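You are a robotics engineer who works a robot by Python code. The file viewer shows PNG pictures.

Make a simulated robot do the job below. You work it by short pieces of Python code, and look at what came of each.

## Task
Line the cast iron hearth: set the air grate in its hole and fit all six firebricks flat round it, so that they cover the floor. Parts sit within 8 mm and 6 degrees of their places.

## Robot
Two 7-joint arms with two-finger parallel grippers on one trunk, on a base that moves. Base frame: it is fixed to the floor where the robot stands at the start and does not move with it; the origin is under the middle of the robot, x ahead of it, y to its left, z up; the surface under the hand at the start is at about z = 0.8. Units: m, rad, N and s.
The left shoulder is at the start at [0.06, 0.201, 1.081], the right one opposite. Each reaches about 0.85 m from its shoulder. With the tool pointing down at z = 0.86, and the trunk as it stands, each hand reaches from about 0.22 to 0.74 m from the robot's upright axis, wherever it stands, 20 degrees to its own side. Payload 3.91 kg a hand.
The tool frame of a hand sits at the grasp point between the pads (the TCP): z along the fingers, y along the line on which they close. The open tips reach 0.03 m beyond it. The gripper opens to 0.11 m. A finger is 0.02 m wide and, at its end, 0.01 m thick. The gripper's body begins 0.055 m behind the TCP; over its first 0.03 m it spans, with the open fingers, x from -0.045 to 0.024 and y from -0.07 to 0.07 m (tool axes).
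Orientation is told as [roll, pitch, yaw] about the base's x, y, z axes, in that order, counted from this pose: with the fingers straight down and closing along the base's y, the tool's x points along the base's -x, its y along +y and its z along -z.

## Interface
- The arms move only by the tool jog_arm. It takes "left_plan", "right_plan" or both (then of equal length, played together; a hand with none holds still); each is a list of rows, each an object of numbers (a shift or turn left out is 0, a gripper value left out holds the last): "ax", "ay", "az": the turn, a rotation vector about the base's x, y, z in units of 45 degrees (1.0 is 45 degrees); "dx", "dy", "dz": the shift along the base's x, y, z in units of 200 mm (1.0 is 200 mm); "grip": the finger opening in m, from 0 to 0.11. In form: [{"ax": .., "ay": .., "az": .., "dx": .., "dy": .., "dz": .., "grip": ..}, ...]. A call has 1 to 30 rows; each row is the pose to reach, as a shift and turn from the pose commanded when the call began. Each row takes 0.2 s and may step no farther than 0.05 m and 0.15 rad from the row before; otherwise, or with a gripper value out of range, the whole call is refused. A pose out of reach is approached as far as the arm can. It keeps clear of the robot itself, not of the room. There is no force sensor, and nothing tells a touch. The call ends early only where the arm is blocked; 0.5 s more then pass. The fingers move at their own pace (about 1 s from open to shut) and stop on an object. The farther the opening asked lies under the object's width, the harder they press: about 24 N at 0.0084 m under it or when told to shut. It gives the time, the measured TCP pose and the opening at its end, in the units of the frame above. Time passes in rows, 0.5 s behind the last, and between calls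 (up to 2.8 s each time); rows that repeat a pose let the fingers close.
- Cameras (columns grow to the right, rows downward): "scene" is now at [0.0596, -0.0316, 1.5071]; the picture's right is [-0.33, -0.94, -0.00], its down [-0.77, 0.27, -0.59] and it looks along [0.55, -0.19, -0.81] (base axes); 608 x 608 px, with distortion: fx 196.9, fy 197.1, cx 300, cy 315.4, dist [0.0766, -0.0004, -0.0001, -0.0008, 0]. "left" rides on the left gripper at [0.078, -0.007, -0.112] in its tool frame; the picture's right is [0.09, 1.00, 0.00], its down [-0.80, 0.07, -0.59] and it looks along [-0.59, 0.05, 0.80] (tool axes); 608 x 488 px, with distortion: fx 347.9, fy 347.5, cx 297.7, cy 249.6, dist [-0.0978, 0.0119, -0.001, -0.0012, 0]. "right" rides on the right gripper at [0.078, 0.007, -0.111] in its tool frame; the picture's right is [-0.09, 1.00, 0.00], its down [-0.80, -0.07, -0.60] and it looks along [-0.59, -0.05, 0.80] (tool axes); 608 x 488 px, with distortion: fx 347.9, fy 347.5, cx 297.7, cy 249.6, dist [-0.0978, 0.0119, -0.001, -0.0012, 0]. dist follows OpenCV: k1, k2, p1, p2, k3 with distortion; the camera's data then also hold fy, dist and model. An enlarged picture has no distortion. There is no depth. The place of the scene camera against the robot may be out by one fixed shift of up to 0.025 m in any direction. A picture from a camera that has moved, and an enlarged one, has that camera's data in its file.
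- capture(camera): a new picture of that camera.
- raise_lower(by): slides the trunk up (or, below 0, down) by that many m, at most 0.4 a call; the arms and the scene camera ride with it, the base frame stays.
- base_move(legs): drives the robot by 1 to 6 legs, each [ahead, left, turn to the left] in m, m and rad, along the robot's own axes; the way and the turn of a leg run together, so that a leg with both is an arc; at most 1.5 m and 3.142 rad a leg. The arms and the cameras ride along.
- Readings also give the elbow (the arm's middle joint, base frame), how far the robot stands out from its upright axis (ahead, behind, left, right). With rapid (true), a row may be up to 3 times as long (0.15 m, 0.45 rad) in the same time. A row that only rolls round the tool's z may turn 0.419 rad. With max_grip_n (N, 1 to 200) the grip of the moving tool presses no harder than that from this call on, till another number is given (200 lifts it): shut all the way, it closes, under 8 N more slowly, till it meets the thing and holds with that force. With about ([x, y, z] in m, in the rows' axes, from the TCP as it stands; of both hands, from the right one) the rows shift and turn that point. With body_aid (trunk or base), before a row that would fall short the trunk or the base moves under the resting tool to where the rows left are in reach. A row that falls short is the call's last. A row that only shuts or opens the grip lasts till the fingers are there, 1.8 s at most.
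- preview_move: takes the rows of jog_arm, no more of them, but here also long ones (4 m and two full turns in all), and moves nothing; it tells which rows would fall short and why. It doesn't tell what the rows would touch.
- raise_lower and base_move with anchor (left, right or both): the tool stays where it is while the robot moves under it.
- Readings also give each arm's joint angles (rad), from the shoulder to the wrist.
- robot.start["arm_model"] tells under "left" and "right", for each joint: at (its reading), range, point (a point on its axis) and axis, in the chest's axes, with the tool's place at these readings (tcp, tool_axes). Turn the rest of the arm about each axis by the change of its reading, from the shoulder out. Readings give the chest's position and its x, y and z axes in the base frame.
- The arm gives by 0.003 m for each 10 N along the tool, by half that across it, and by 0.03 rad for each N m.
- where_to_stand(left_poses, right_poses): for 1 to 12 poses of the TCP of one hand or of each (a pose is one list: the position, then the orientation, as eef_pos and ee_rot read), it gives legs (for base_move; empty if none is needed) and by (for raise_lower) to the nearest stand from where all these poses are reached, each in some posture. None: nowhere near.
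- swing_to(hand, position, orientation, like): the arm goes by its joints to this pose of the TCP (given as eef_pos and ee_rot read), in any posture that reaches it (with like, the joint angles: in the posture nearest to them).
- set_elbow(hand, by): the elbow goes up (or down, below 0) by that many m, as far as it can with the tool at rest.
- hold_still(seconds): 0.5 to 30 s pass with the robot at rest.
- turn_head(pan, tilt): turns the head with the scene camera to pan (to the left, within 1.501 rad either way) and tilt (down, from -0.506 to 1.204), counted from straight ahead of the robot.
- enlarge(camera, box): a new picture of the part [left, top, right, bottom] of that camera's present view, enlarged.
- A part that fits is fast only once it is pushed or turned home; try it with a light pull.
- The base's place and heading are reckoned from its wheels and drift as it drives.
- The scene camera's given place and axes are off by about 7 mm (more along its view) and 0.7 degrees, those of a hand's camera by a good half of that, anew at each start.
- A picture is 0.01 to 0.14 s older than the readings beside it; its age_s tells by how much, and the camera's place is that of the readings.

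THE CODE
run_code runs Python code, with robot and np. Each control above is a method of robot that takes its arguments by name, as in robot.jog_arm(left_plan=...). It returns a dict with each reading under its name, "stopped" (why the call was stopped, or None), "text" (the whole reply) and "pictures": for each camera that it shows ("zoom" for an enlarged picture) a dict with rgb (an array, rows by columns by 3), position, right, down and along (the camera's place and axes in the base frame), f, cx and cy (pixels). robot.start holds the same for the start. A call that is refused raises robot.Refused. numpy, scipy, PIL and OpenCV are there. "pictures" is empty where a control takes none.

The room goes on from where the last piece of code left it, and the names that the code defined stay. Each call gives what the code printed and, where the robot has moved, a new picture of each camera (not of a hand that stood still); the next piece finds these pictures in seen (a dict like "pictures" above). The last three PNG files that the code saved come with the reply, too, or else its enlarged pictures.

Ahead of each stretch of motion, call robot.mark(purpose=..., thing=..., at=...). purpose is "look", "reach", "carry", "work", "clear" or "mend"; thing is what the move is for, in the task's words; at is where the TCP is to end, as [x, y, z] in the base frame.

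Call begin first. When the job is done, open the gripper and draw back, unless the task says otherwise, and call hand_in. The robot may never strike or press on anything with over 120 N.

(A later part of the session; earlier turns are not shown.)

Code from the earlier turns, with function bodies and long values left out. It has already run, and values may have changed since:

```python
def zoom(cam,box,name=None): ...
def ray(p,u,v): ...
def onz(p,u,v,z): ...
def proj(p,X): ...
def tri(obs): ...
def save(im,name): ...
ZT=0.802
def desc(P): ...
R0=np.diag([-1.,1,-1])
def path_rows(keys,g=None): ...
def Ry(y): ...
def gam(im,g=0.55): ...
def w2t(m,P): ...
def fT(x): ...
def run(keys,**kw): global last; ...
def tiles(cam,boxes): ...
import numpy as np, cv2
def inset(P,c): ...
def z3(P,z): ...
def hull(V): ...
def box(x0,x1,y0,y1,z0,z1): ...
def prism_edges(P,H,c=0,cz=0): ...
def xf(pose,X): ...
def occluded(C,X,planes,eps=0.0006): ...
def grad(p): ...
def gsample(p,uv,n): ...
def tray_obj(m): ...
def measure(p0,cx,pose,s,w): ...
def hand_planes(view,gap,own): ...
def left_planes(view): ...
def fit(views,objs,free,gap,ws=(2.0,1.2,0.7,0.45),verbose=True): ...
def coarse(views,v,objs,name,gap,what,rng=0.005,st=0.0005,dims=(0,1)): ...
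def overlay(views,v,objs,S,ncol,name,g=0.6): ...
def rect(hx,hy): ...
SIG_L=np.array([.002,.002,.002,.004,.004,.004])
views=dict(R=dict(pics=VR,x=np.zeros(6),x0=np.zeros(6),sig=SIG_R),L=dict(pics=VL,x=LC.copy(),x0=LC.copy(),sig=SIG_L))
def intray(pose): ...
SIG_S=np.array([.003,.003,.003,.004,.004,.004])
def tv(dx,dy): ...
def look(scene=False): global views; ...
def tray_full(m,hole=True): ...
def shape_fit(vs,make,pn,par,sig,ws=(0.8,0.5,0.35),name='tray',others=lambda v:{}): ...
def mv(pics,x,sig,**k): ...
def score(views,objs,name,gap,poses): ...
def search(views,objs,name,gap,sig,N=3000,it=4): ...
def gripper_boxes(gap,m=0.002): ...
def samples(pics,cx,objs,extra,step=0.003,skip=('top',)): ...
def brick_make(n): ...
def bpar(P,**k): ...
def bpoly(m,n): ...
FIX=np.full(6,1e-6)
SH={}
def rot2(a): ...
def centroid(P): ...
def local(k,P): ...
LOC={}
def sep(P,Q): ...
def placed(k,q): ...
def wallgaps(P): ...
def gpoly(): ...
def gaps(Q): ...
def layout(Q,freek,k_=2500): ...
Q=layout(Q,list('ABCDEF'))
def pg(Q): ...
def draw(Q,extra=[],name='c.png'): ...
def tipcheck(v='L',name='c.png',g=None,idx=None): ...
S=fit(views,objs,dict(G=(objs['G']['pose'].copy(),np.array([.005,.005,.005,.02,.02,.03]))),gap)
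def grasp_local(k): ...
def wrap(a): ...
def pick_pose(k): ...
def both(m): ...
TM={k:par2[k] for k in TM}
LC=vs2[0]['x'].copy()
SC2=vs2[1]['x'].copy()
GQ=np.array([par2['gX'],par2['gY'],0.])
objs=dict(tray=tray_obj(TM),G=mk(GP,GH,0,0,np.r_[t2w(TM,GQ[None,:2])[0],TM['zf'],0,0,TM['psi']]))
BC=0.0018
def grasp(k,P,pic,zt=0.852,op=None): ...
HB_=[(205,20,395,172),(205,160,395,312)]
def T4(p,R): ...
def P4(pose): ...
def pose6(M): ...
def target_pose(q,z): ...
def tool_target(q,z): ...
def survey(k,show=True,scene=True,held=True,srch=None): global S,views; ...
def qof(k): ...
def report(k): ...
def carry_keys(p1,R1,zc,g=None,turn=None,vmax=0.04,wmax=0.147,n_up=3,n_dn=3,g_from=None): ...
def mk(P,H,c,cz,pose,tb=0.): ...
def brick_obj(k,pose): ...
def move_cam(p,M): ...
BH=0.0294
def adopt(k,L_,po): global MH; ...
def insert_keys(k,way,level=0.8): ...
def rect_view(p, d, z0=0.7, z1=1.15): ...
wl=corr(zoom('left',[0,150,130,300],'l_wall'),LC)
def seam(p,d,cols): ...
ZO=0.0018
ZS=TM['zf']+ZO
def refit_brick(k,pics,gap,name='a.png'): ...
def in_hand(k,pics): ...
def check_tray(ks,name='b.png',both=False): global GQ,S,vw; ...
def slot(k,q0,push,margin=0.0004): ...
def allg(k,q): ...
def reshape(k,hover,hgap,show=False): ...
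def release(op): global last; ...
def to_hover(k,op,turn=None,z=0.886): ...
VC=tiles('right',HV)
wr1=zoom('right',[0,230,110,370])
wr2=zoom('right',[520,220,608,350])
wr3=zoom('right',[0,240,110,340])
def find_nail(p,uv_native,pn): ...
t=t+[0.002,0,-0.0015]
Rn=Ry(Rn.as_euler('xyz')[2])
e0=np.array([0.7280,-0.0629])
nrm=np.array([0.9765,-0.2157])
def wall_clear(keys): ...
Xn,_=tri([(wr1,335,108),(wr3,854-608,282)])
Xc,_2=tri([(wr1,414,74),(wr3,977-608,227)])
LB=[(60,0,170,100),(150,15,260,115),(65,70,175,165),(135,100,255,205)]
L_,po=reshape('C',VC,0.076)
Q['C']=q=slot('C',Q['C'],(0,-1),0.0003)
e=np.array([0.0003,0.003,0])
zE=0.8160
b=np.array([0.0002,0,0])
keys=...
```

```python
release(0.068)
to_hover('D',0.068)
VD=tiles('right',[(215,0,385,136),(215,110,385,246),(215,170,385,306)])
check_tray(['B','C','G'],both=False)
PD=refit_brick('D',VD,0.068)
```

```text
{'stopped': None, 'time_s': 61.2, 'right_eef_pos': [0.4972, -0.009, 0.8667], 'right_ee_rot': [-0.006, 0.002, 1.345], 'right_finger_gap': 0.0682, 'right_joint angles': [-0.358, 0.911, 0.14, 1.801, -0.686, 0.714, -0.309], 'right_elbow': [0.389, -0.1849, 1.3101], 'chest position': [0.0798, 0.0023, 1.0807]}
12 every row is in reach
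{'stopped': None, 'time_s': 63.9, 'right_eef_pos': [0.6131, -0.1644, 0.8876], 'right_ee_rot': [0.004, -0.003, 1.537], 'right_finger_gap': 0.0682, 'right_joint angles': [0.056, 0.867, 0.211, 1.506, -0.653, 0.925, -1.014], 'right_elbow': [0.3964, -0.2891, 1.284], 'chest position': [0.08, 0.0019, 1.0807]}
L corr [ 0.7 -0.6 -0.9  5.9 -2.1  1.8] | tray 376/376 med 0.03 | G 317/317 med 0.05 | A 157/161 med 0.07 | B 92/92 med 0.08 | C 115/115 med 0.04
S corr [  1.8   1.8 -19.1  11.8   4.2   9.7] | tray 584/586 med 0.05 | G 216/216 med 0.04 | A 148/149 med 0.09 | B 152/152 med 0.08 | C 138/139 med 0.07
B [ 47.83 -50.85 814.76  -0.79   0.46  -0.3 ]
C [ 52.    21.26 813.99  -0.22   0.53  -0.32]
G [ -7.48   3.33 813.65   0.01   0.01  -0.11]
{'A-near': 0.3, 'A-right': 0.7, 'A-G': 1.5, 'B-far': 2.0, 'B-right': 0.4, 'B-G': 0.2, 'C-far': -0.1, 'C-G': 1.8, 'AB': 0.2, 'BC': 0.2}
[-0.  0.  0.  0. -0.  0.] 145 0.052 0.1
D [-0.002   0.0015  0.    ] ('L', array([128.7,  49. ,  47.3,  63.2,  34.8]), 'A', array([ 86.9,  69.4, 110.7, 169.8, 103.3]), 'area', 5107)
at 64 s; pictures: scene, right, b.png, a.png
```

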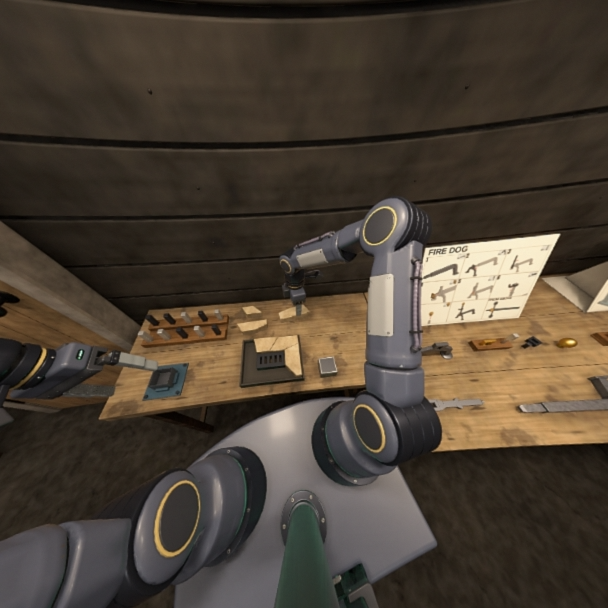

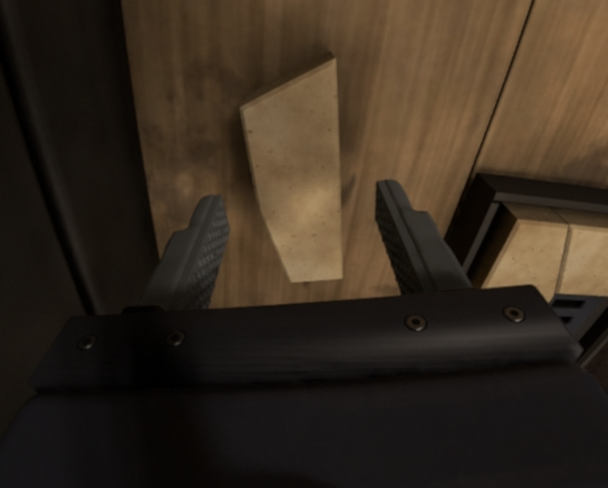

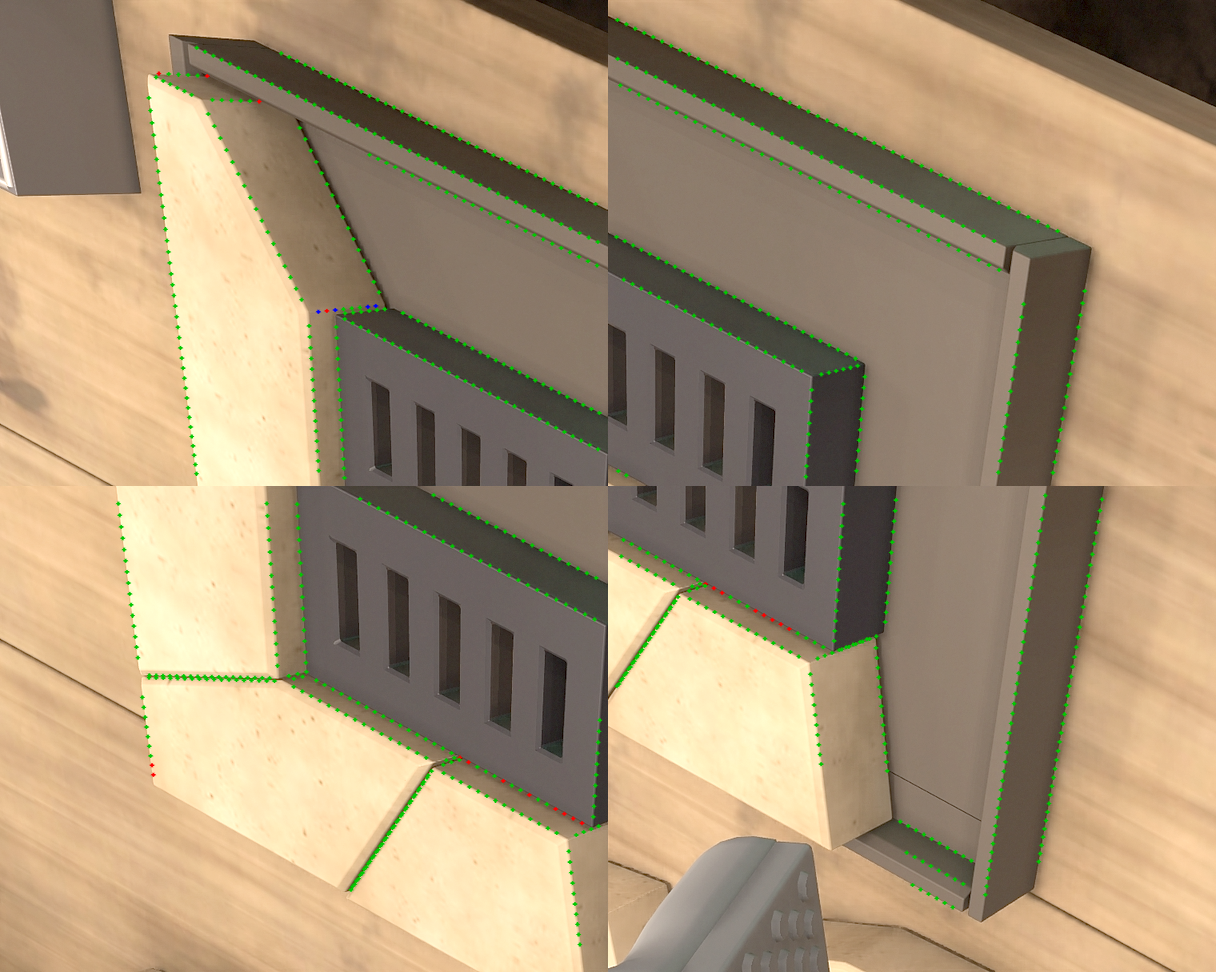

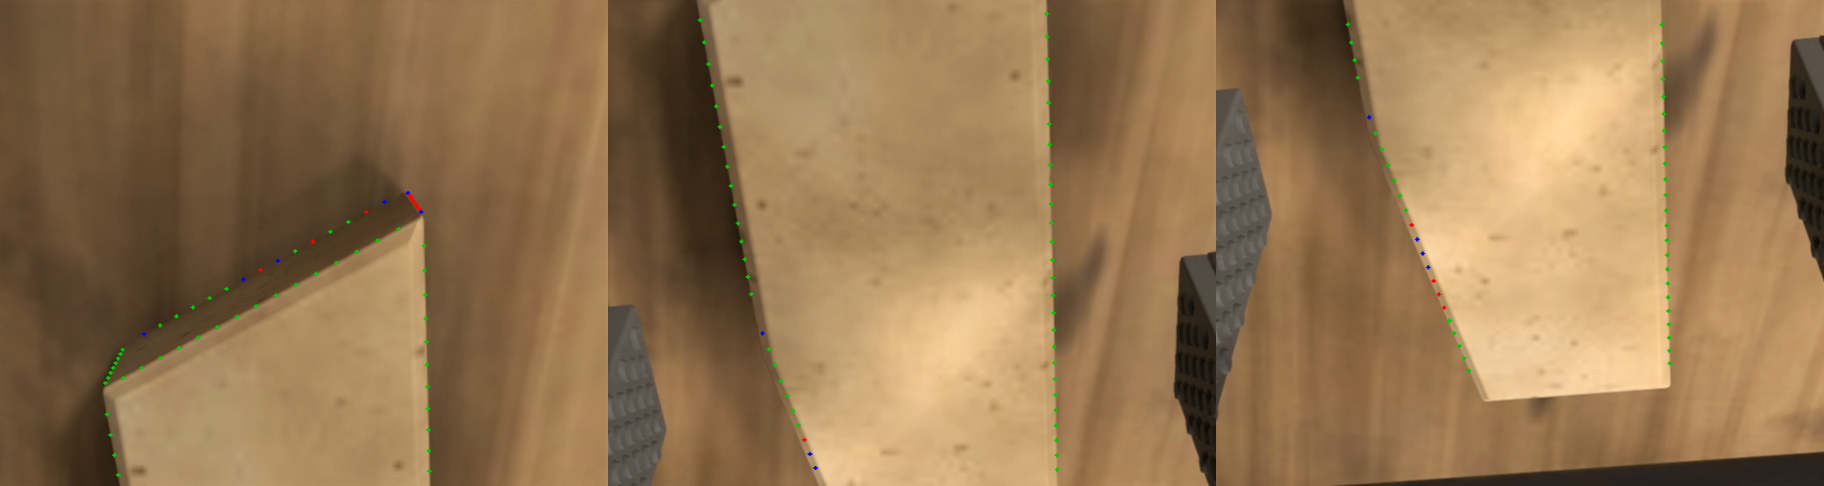

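```python
zm=ZT+ZO+BH-BC
SH['D']=np.array([onz(VD[2],454,387,zm)[:2],onz(VD[0],423,215,zm)[:2],onz(VD[0],104,388,zm)[:2],onz(VD[2],155,130,zm)[:2],onz(VD[2],268,402,zm)[:2]]);print(desc(SH['D']))
V=mv(VD,np.zeros(6),FIX,gap=0.068)
m,SS=shape_fit([V],brick_make(5),[a+str(i) for i in range(5) for a in'xy'],bpar(SH['D'],H=BH,c=BC,cz=BC,z0=ZT+ZO),{k:0.0005 for k in [a+str(i) for i in range(5) for a in'xy']},ws=(0.6,0.4),name='b')
PD=bpoly(m,5);print(desc(PD));overlay({'X':V},'X',dict(b=brick_make(5)(m)),{'X':SS[0]},3,'a.png',g=1.0)
def check_tray(ks,name='b.png',both=False,flat=True):
    global S,vw,GQ
    vw=dict(L=mv(tiles('left',LB),LC,SIG_L),S=mv(tiles('scene',[(235,332,277,392),(265,330,310,388)]),SC2,SIG_S))
    for k in ks:objs[k]['pose'][2:5]=[TM['zf'] if k=='G' else ZS,0,0]
    for v in vw:coarse(vw,v,objs,list(objs),0,'cam',0.004)
    S=fit(vw,objs,{k:(objs[k]['pose'].copy(),np.array([.002,.002,.00003,.0003,.0003,.02]) if (flat or k=='G') else np.array([.002,.002,.002,.02,.02,.02])) for k in ks},0,ws=(1.2,0.7,0.45))
    for k in ks:print(k,intray(objs[k]['pose']))
    GQ=qof('G');pg({n:qof(n) for n in objs if n in LOC})
    if name:overlay(vw,'L',objs,S,2,name)
    if both:overlay(vw,'S',objs,S,2,'c.png')
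check_tray(['A','B','C','G'],name=None)
w4=zoom('right',[0,60,190,300])
def rect_view2(p,d,s0,s1,z0,z1,res=0.0005):
    u=np.array([0.2157,0.9765]);s=np.arange(s1,s0,-res);zz=np.arange(z1,z0,-res);Sg,Zg=np.meshgrid(s,zz)
    P=np.c_[e0+nrm*d+Sg.ravel()[:,None]*u,Zg.ravel()];uv=proj(p,P).astype(np.float32)
    return cv2.remap(p['rgb'],uv[:,0].reshape(Sg.shape),uv[:,1].reshape(Sg.shape),cv2.INTER_CUBIC)
print('table edge in w4',[( (onz(w4,*uv,ZT)[:2]-e0)@nrm).round(4) for uv in [proj(w4,np.r_[e0+np.array([0.2157,0.9765])*s,ZT])[0] for s in(-0.15,-0.1)]])
save(np.vstack([np.hstack([gam(rect_view2(p,d,-0.3,-0.1,0.77,0.92),0.45) for p in(w4,wl,wr2)]) for d in(0.0,0.008,0.016)]),'b.png')
```

```text
('L', array([128. ,  48.7,  53.2,  59.1,  33.9]), 'A', array([ 90.6,  69.3, 110.5, 169.1, 100.5]), 'area', 5098)
[-0. -0. -0. -0.  0.  0.] 152 0.049 0.05
('L', array([128. ,  48.9,  53.4,  59. ,  34.2]), 'A', array([ 90.7,  69.4, 110.8, 168.3, 100.8]), 'area', 5155)
L corr [ 0.8 -0.4 -0.9  5.6 -2.   1.7] | tray 377/377 med 0.03 | G 317/317 med 0.05 | A 157/161 med 0.05 | B 91/91 med 0.05 | C 115/115 med 0.11
S corr [  1.4   2.1 -19.3  11.4   3.6   9.7] | tray 552/552 med 0.04 | G 216/216 med 0.04 | A 148/149 med 0.08 | B 153/153 med 0.04 | C 146/146 med 0.12
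A [-17.33 -76.16 815.35   0.     0.     0.07]
B [ 47.68 -50.63 815.35  -0.     0.    -0.15]
C [ 51.49  22.55 815.39  -0.     0.01  -0.16]
G [ -7.44   3.26 813.58  -0.     0.    -0.12]
{'A-near': 0.4, 'A-right': 0.7, 'A-G': 1.5, 'B-far': 2.2, 'B-right': 0.6, 'B-G': -0.0, 'C-far': 0.6, 'C-G': 1.2, 'AB': 0.1, 'BC': 1.0}
table edge in w4 [np.float64(-0.0), np.float64(-0.0)]
at 64 s; pictures: a.png, b.png
```

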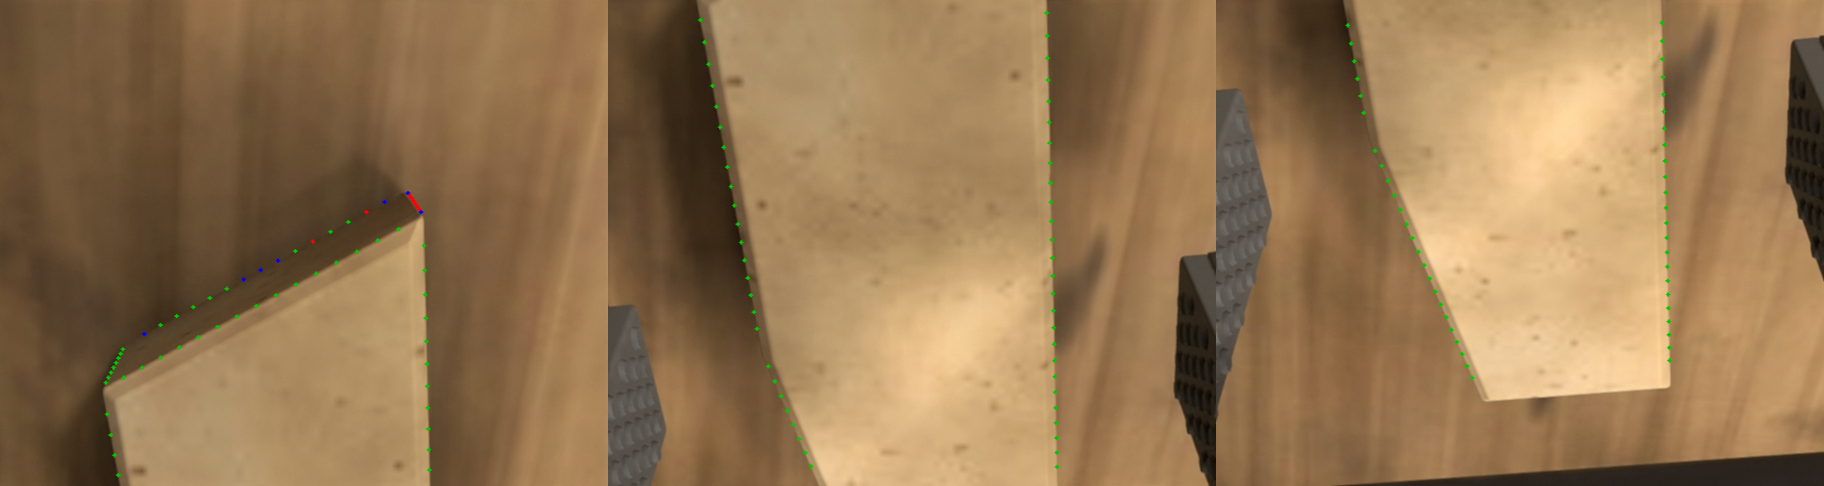

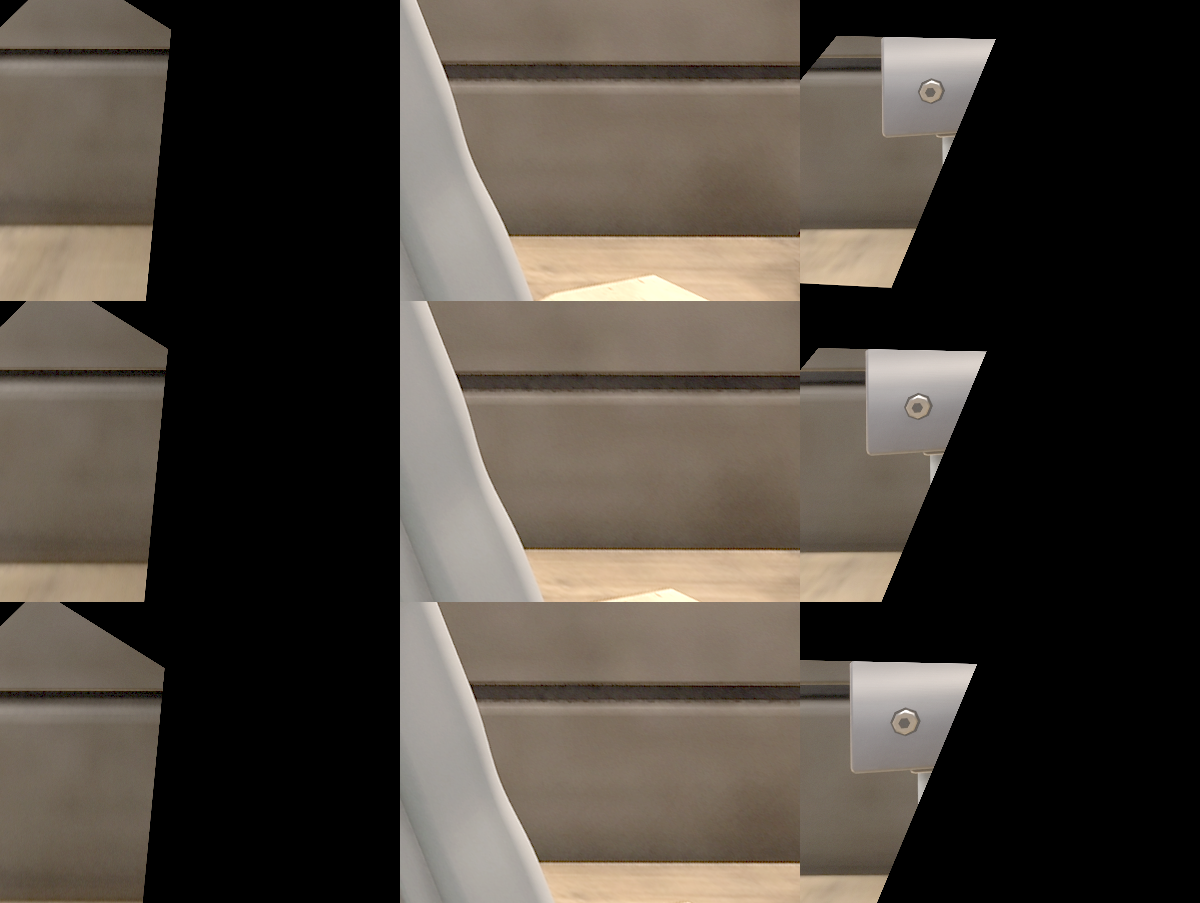

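```python
grasp('D',PD,VD[0],zt=0.8552)
VH=tiles('right',HB_)
MH=in_hand('D',VH)
Q['D']=slot('D',Q['D'],(1,0),0.0004);allg('D',Q['D']);print(Q['D'])
t,Rn=tool_target(Q['D']+[-0.004,0.0003,0],0.851);print(t,np.degrees(Rn.as_euler('xyz')))
t=t+[0.0015,0,-0.0012];Rn=Ry(Rn.as_euler('xyz')[2])
keys=carry_keys(t,Rn,0.914)
print(len(keys),robot.preview_move(right_plan=path_rows(keys))['text']);print(wall_clear(keys))
```

```text
corr [ 0.0016  0.0015 -0.0325] -0.07
{'stopped': None, 'time_s': 65.8, 'right_eef_pos': [0.6153, -0.162, 0.8538], 'right_ee_rot': [0.006, -0.003, 1.537], 'right_finger_gap': 0.0463, 'right_joint angles': [0.061, 0.937, 0.187, 1.496, -0.677, 0.864, -0.997], 'right_elbow': [0.4094, -0.2867, 1.2607], 'chest position': [0.0801, 0.0019, 1.0807]}
R corr [-0.  0. -0. -0.  0.  0.] | D 84/85 med 0.06
pose [ 0.6111 -0.1548  0.8042 -0.0048 -0.0071 -4.7393] in hand [ 0.0056  0.0016 -0.05   -0.0117 -0.0057 -0.0011]
{'A-near': 0.4, 'A-right': 0.7, 'A-G': 1.5, 'B-far': 2.2, 'B-right': 0.6, 'B-G': -0.0, 'C-far': 0.6, 'C-G': 1.2, 'D-far': 0.4, 'D-left': 0.9, 'D-G': 1.1, 'AB': 0.1, 'BC': 1.0, 'CD': 2.8}
[0.01344288 0.07782346 0.        ]
[0.46518812 0.0547492  0.90096127] [  0.67196204   0.32449564 -12.69241224]
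19 every row is in reach
[-14, -14, -17, -26, -40, -51, -63, -77, -93, -110, -130, -151, -173, -197, -218, -231, -235, -235, -235]
at 66 s; pictures: scene, right, 320_zoom.png, 321_zoom.png
```

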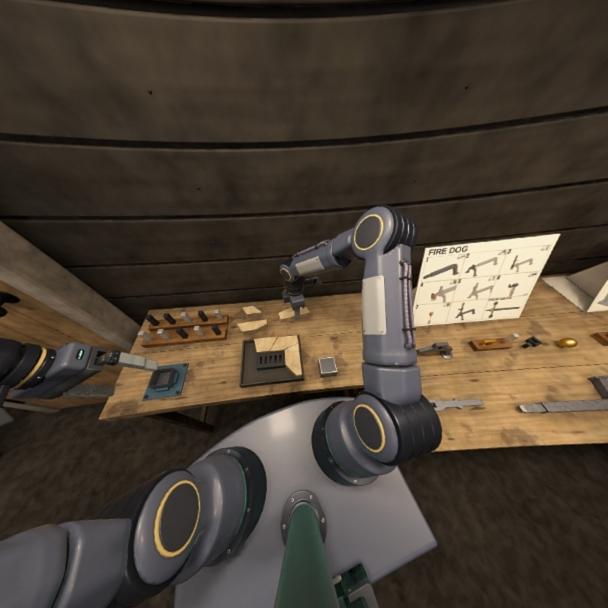

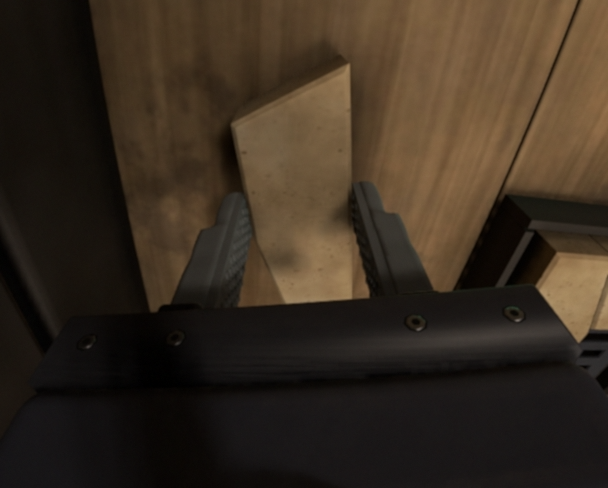

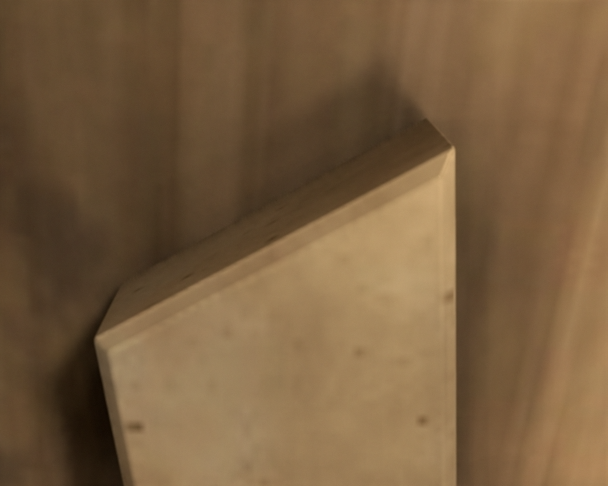

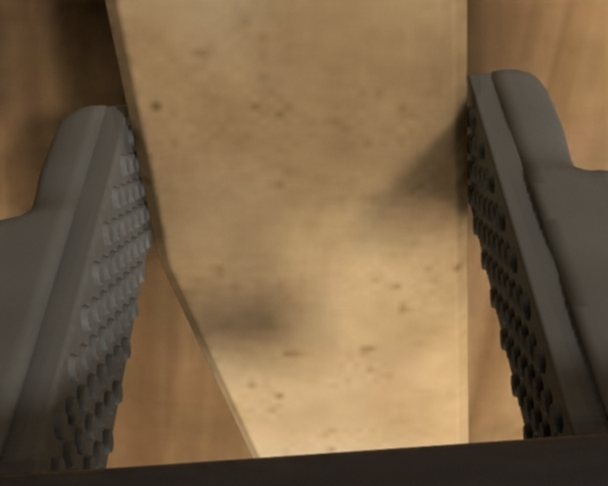

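```python
robot.mark(purpose='carry',thing='firebrick',at=[float(t[0]),float(t[1]),0.866])
run(keys)
survey('D',show=False)
L_,po=reshape('D',VD,0.068);print(intray(po))
overlay(views,'R',objs,S,3,'a.png');overlay(views,'L',objs,S,2,'b.png');overlay(views,'S',objs,S,2,'c.png')
```

```text
{'stopped': None, 'time_s': 70.1, 'right_eef_pos': [0.4643, 0.0572, 0.8987], 'right_ee_rot': [-0.001, 0.0, -0.216], 'right_finger_gap': 0.0463, 'right_joint angles': [-0.763, 0.901, -0.141, 1.761, -0.251, 0.719, 1.086], 'right_elbow': [0.3283, -0.1029, 1.3409], 'chest position': [0.0798, 0.0026, 1.0808]}
[array([0.0015, 0.001 ]), array([-0.0005, -0.0015]), array([-0.0005, -0.    ])]
R corr [-0.4 -1.2 -0.1  2.1  2.4 -6.4] | tray 134/135 med 0.05 | G 133/134 med 0.08 | A 83/91 med 0.06 | B 65/66 med 0.08 | C 19/19 med 0.20 | D 88/89 med 0.04
L corr [-0.5 -0.9 -1.4  7.3 -1.6  2. ] | tray 364/364 med 0.05 | G 220/220 med 0.04 | A 157/161 med 0.04 | B 47/48 med 0.08 | D 153/157 med 0.05
S corr [  1.7   3.2 -19.1  10.2   4.    9.3] | tray 397/401 med 0.07 | G 208/208 med 0.05 | A 140/145 med 0.08 | B 153/153 med 0.07 | C 98/98 med 0.10 | D 63/70 med 0.08
pred [ 10.54  77.85 850.23  -0.6   -0.1    0.31]
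fit  [ 10.36  77.72 849.77  -0.65   0.34   0.26] target [13.44 77.82]
{'A-near': 0.4, 'A-right': 0.7, 'A-G': 1.5, 'B-far': 2.2, 'B-right': 0.6, 'B-G': -0.0, 'C-far': 0.6, 'C-G': 1.2, 'D-far': 3.5, 'D-left': 0.8, 'D-G': 0.8, 'AB': 0.1, 'BC': 1.0, 'CD': 3.3}
tool [0.4663 0.0547 0.9002] [ 0.0015  0.0047 -0.2165] cmd [0.4667 0.0547 0.8998] [ 0.      0.     -0.2215]
bottom z [849.2 849.9 850.3 850.  849.5]
[-0.4 -1.2  0.1  2.1  2.2 -6.7] 90 0.033 0.0
[-0.5 -1.  -1.4  7.3 -1.6  2.1] 176 0.046 0.03
[  1.7   3.2 -19.1  10.3   4.1   9.4] 64 0.036 0.03
[ 0.4 -1.2  1.2  7.4  3.4  1.1] 158 0.041 0.06
('L', array([127.7,  49.2,  54.5,  57.8,  34.1]), 'A', array([ 91.1,  69.5, 110.6, 168. , 100.9]), 'area', 5165)
[[62.1, 21.2], [-65.6, 21.2], [-48.3, -24.8], [6.2, -24.9], [62.8, -12.9]] was [[62.3, 21.1], [-65.7, 21.1], [-48.5, -24.7], [4.9, -24.9], [62.7, -13.1]]
[ 10.25  77.79 849.98  -0.62   0.24   0.3 ]
at 70 s; pictures: scene, right, a.png, b.png, c.png
```

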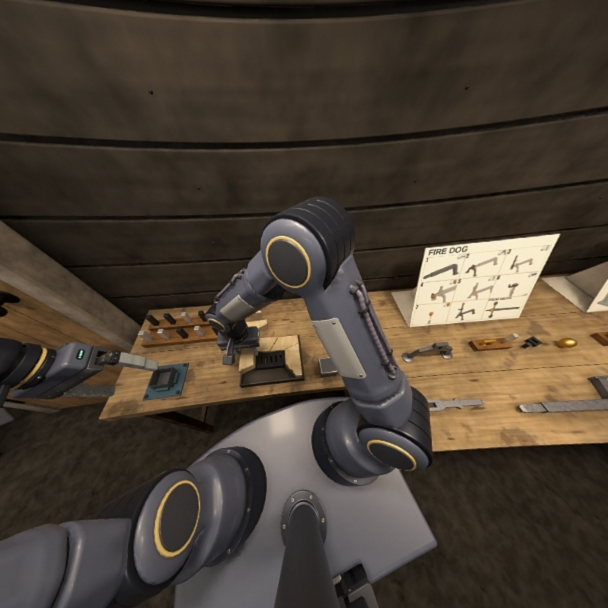

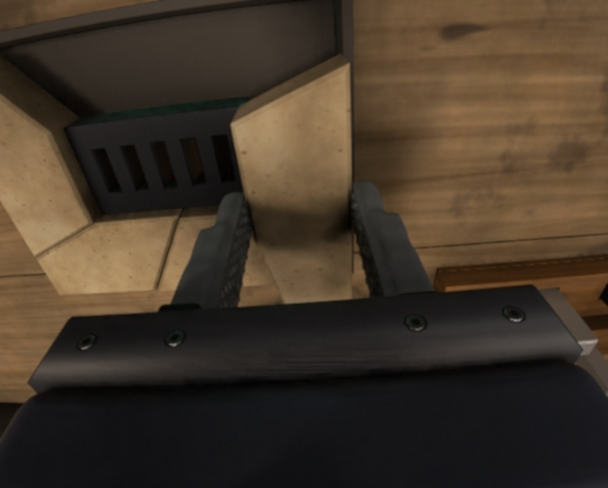

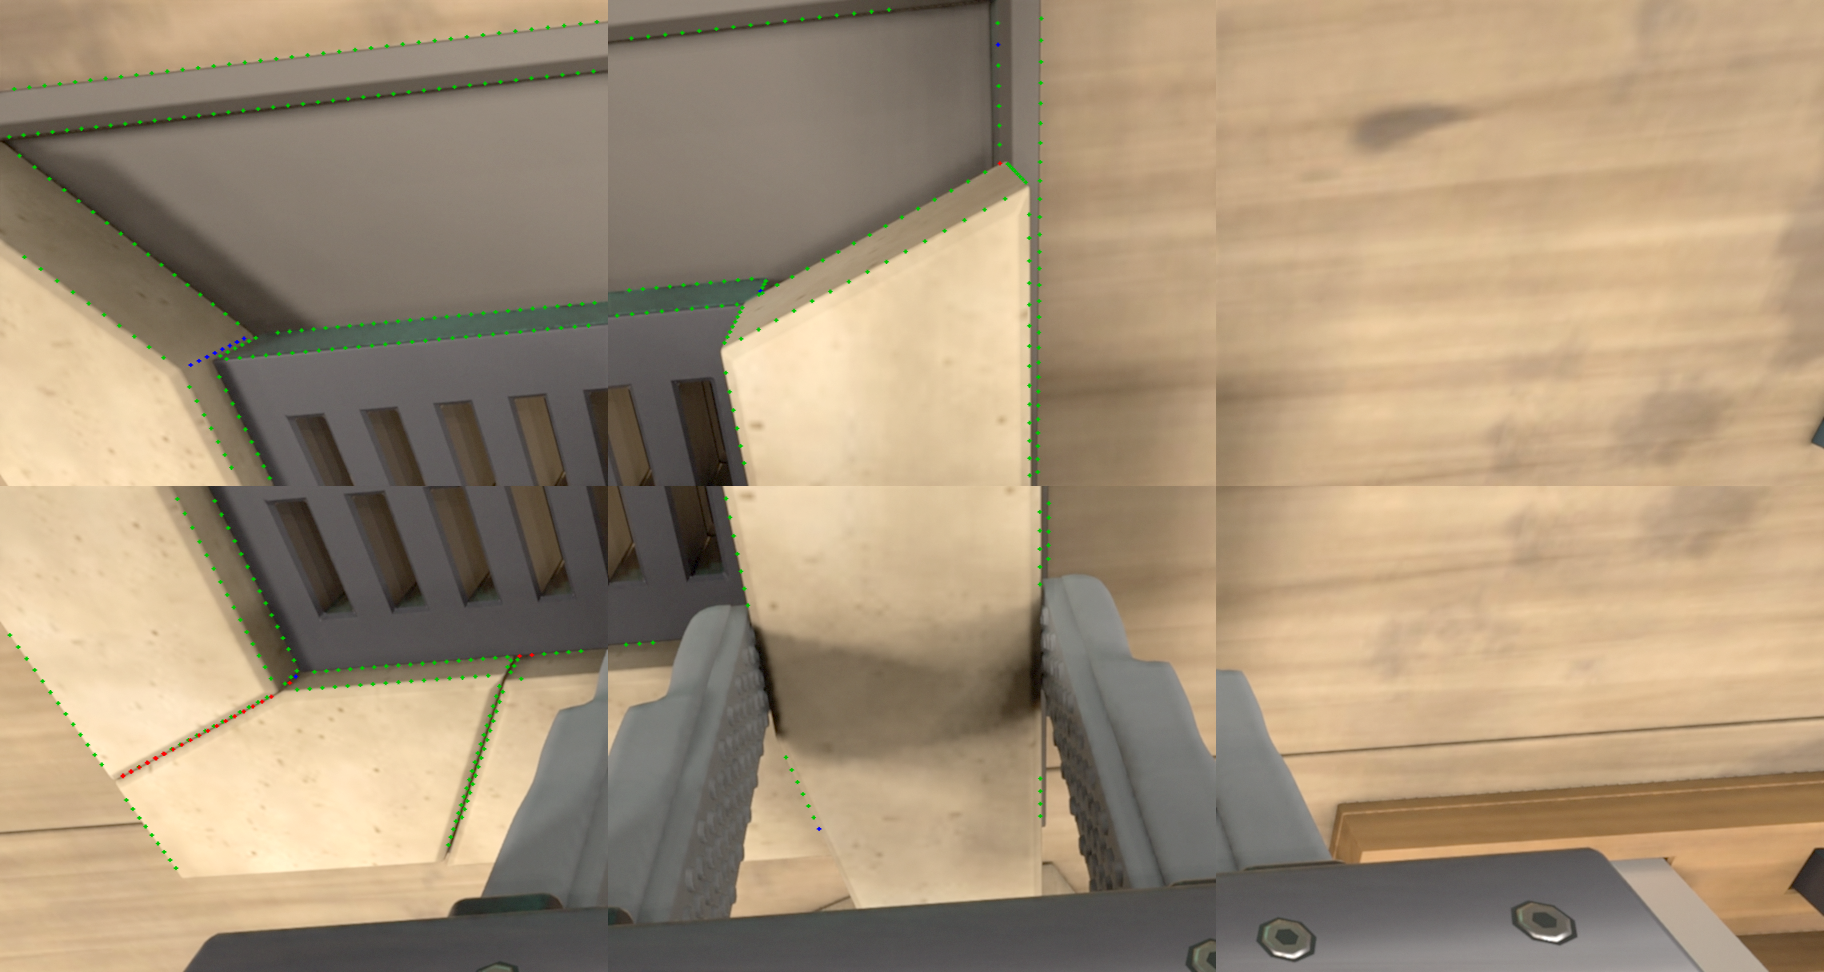

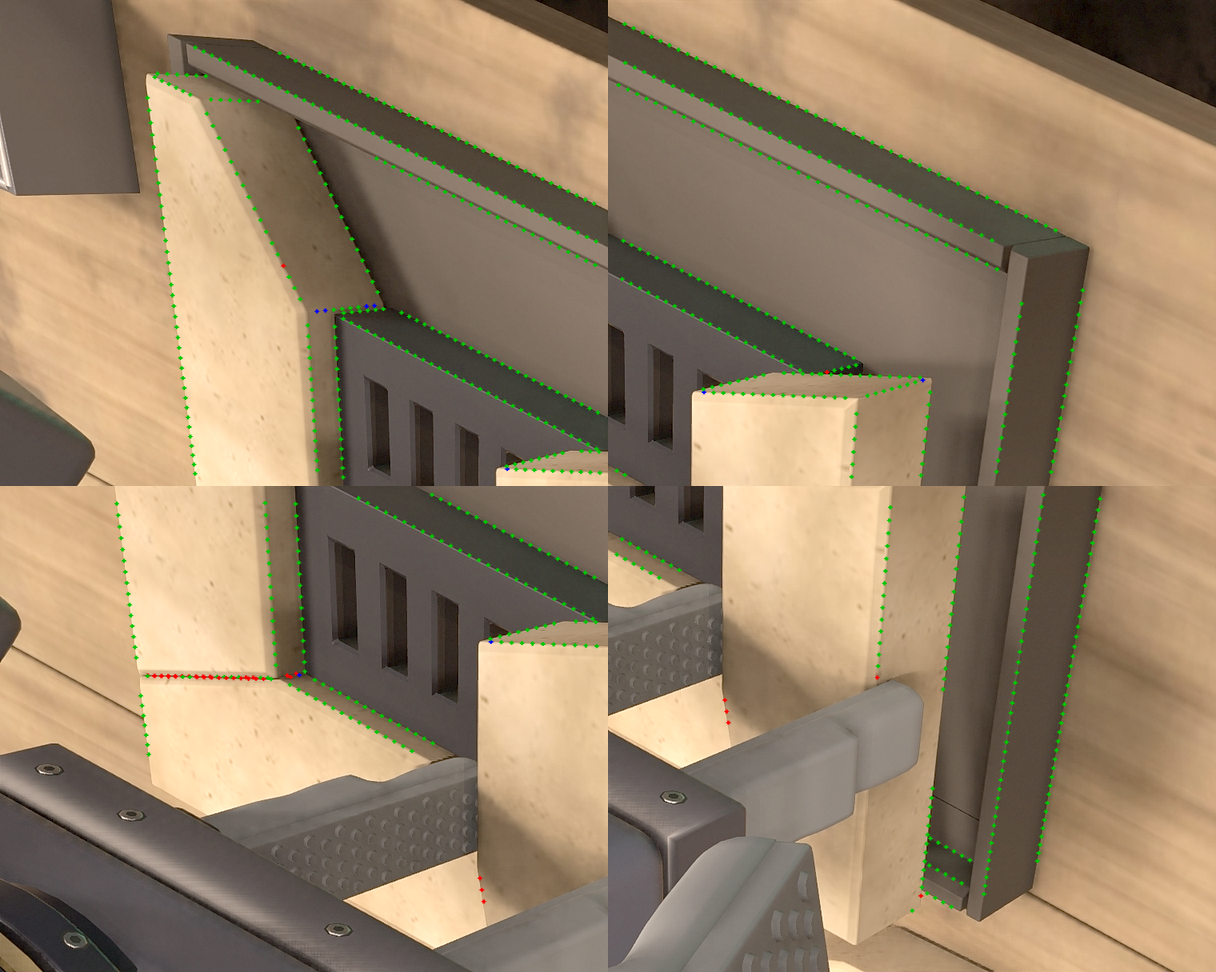

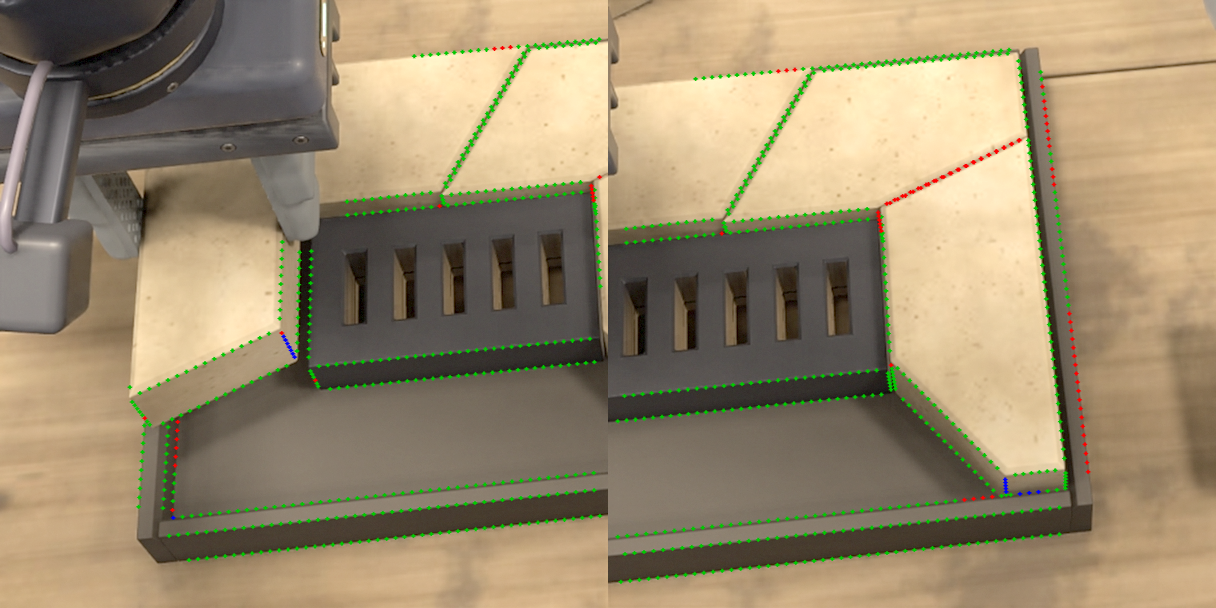

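```python
L_[0,0]=L_[4,0]=0.0624
adopt('D',L_,po)
Q['D']=q=slot('D',Q['D'],(1,0),0.0004);allg('D',q);print(q)
e=np.array([-0.003,0.0002,0]);zE=0.8158
keys=insert_keys('D',[(q+e,0.847),(q+e,0.841),(q+e,0.834),(q+e*[1,0,0],0.828),(q+e*[1,0,0],0.822),(q+e*[0.4,0,0],0.8182),(q,zE+0.0006),(q,zE)])
robot.mark(purpose='carry',thing='firebrick',at=keys[-1][0].tolist())
run(keys)
survey('D',show=False);overlay(views,'L',objs,S,2,'b.png');overlay(views,'S',objs,S,2,'c.png')
```

```text
{'A-near': 0.4, 'A-right': 0.7, 'A-G': 1.5, 'B-far': 2.2, 'B-right': 0.6, 'B-G': -0.0, 'C-far': 0.6, 'C-G': 1.2, 'D-far': 0.4, 'D-left': 0.9, 'D-G': 0.9, 'AB': 0.1, 'BC': 1.0, 'CD': 2.5}
[0.01379288 0.07778435 0.        ]
tip z at end 0.836
{'stopped': None, 'time_s': 71.9, 'right_eef_pos': [0.4685, 0.0549, 0.8665], 'right_ee_rot': [0.005, -0.001, -0.223], 'right_finger_gap': 0.0463, 'right_joint angles': [-0.738, 0.977, -0.152, 1.763, -0.255, 0.63, 1.087], 'right_elbow': [0.3459, -0.0886, 1.3224], 'chest position': [0.0798, 0.0026, 1.0808]}
[array([0.0005, 0.001 ]), array([-0.0005, -0.0005]), array([-0.0005, -0.    ])]
R corr [-0.1 -1.  -0.1  1.7 -0.7 -7.1] | tray 52/52 med 0.04 | G 125/125 med 0.09 | A 55/60 med 0.07 | B 46/47 med 0.07 | C 19/19 med 0.24 | D 90/90 med 0.05
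L corr [-0.9 -0.8 -1.4  7.1 -2.4  2.4] | tray 340/340 med 0.03 | G 181/181 med 0.05 | A 68/72 med 0.06 | B 13/13 med 0.02 | C 8/8 med 0.31 | D 77/77 med 0.05
S corr [  1.6   2.5 -19.2  11.1   3.8   9.5] | tray 390/395 med 0.06 | G 200/200 med 0.05 | A 139/144 med 0.09 | B 153/153 med 0.07 | C 72/72 med 0.09 | D 56/57 med 0.03
pred [ 13.31  77.25 816.76  -0.23   0.02  -0.08]
fit  [ 13.55  77.21 816.73  -0.13   0.04  -0.18] target [13.79 77.78]
{'A-near': 0.4, 'A-right': 0.7, 'A-G': 1.5, 'B-far': 2.2, 'B-right': 0.6, 'B-G': -0.0, 'C-far': 0.6, 'C-G': 1.2, 'D-far': 0.6, 'D-left': 1.3, 'D-G': 0.4, 'AB': 0.1, 'BC': 1.0, 'CD': 1.9}
tool [0.4691 0.0531 0.8668] [ 0.0077  0.0026 -0.2251] cmd [0.4699 0.0536 0.8655] [ 0.0087 -0.0033 -0.2269]
bottom z [816.6 816.7 816.8 816.8 816.7]
at 72 s; pictures: scene, right, b.png, c.png
```

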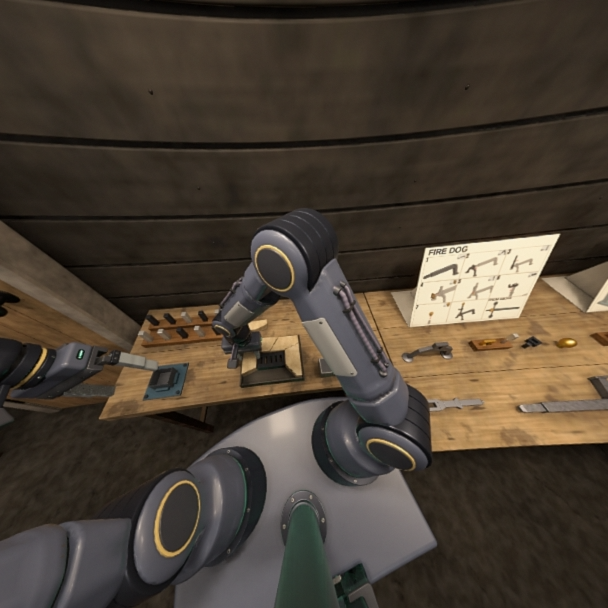

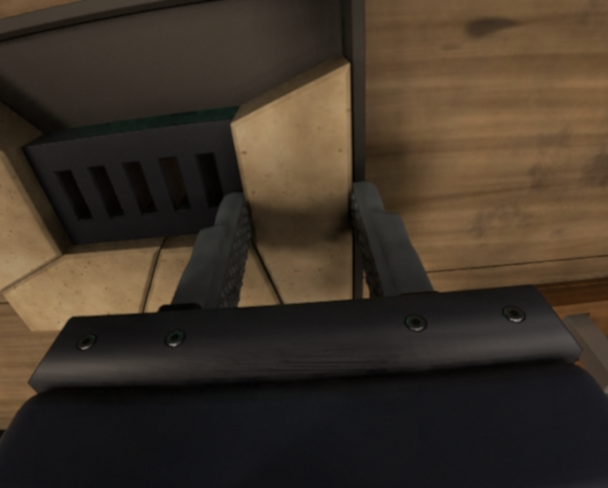

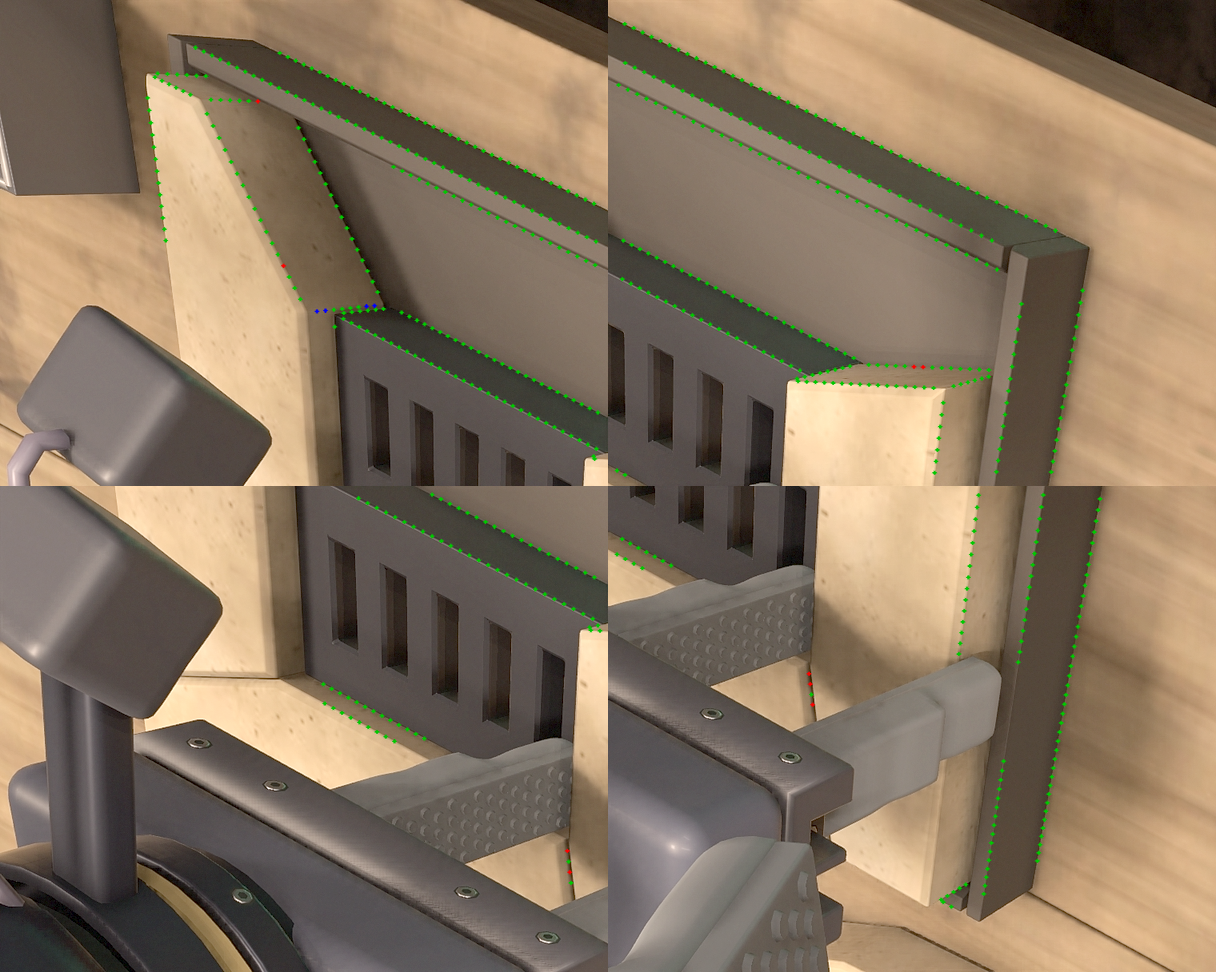

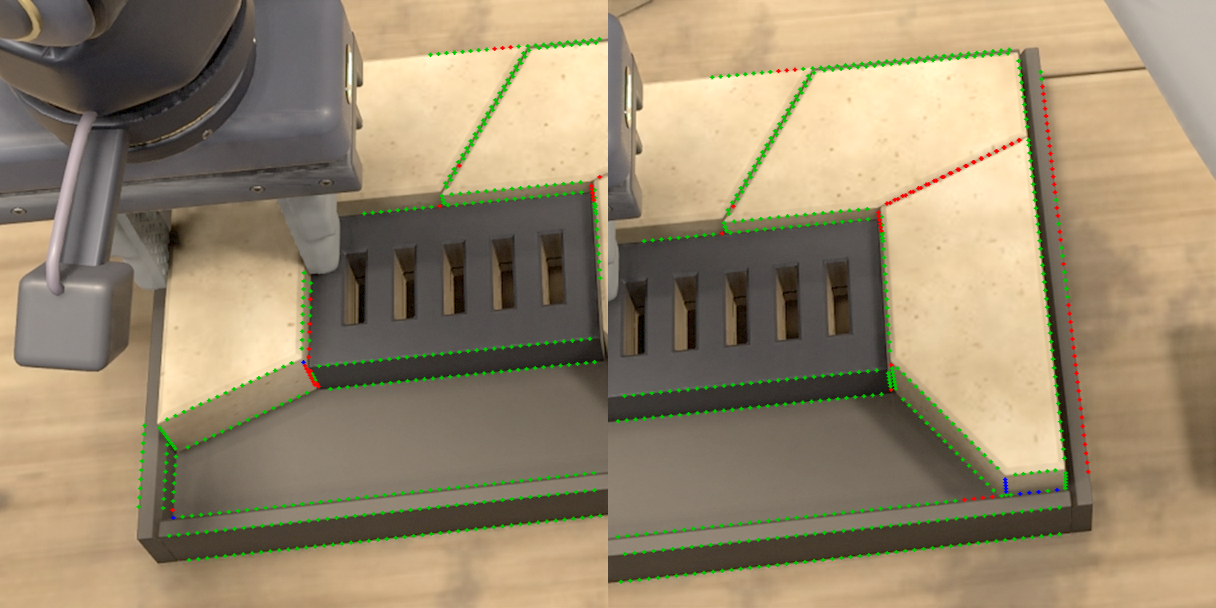

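```python
release(0.06)
to_hover('E',0.06)
VE=tiles('right',[(215,0,385,136),(215,110,385,246),(215,170,385,306)])
check_tray(['C','D','G'],both=True)
PE=refit_brick('E',VE,0.06)
```

```text
{'stopped': None, 'time_s': 73.2, 'right_eef_pos': [0.4682, 0.0545, 0.866], 'right_ee_rot': [0.005, -0.007, -0.224], 'right_finger_gap': 0.0605, 'right_joint angles': [-0.745, 0.977, -0.159, 1.766, -0.258, 0.623, 1.094], 'right_elbow': [0.3445, -0.0861, 1.322], 'chest position': [0.0796, 0.0026, 1.0808]}
18 every row is in reach
{'stopped': None, 'time_s': 77.1, 'right_eef_pos': [0.6005, 0.0222, 0.8861], 'right_ee_rot': [-0.005, -0.005, -1.718], 'right_finger_gap': 0.0605, 'right_joint angles': [-0.724, 1.131, -0.501, 1.328, 0.173, 0.911, 2.058], 'right_elbow': [0.3679, -0.0605, 1.2847], 'chest position': [0.0799, 0.0027, 1.0808]}
L corr [-0.3 -0.7 -1.5  6.8 -1.   1.9] | tray 352/352 med 0.03 | G 245/245 med 0.04 | A 157/161 med 0.05 | B 90/90 med 0.03 | C 89/89 med 0.10 | D 101/101 med 0.03
S corr [  0.8   2.3 -19.9  11.3   2.4   9.4] | tray 422/447 med 0.06 | G 215/215 med 0.06 | A 135/144 med 0.08 | B 136/153 med 0.08 | C 145/145 med 0.13 | D 146/147 med 0.16
C [ 51.51  22.56 815.39  -0.     0.01  -0.27]
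D [ 13.26  77.51 815.38   0.     0.    -0.16]
G [ -7.44   3.23 813.56   0.    -0.    -0.18]
{'A-near': 0.4, 'A-right': 0.7, 'A-G': 1.5, 'B-far': 2.2, 'B-right': 0.6, 'B-G': 0.0, 'C-far': 0.5, 'C-G': 1.2, 'D-far': 0.9, 'D-left': 1.0, 'D-G': 0.8, 'AB': 0.1, 'BC': 1.0, 'CD': 2.2}
[-0. -0.  0.  0.  0. -0.] 144 0.031 0.02
E [0.     0.0005 0.    ] ('L', array([ 43.9,  50.7,  50.6,  22.1, 117. ]), 'A', array([ 64.9, 115.2, 159.4, 111.2,  89.2]), 'area', 3859)
at 77 s; pictures: scene, right, b.png, c.png, a.png
```

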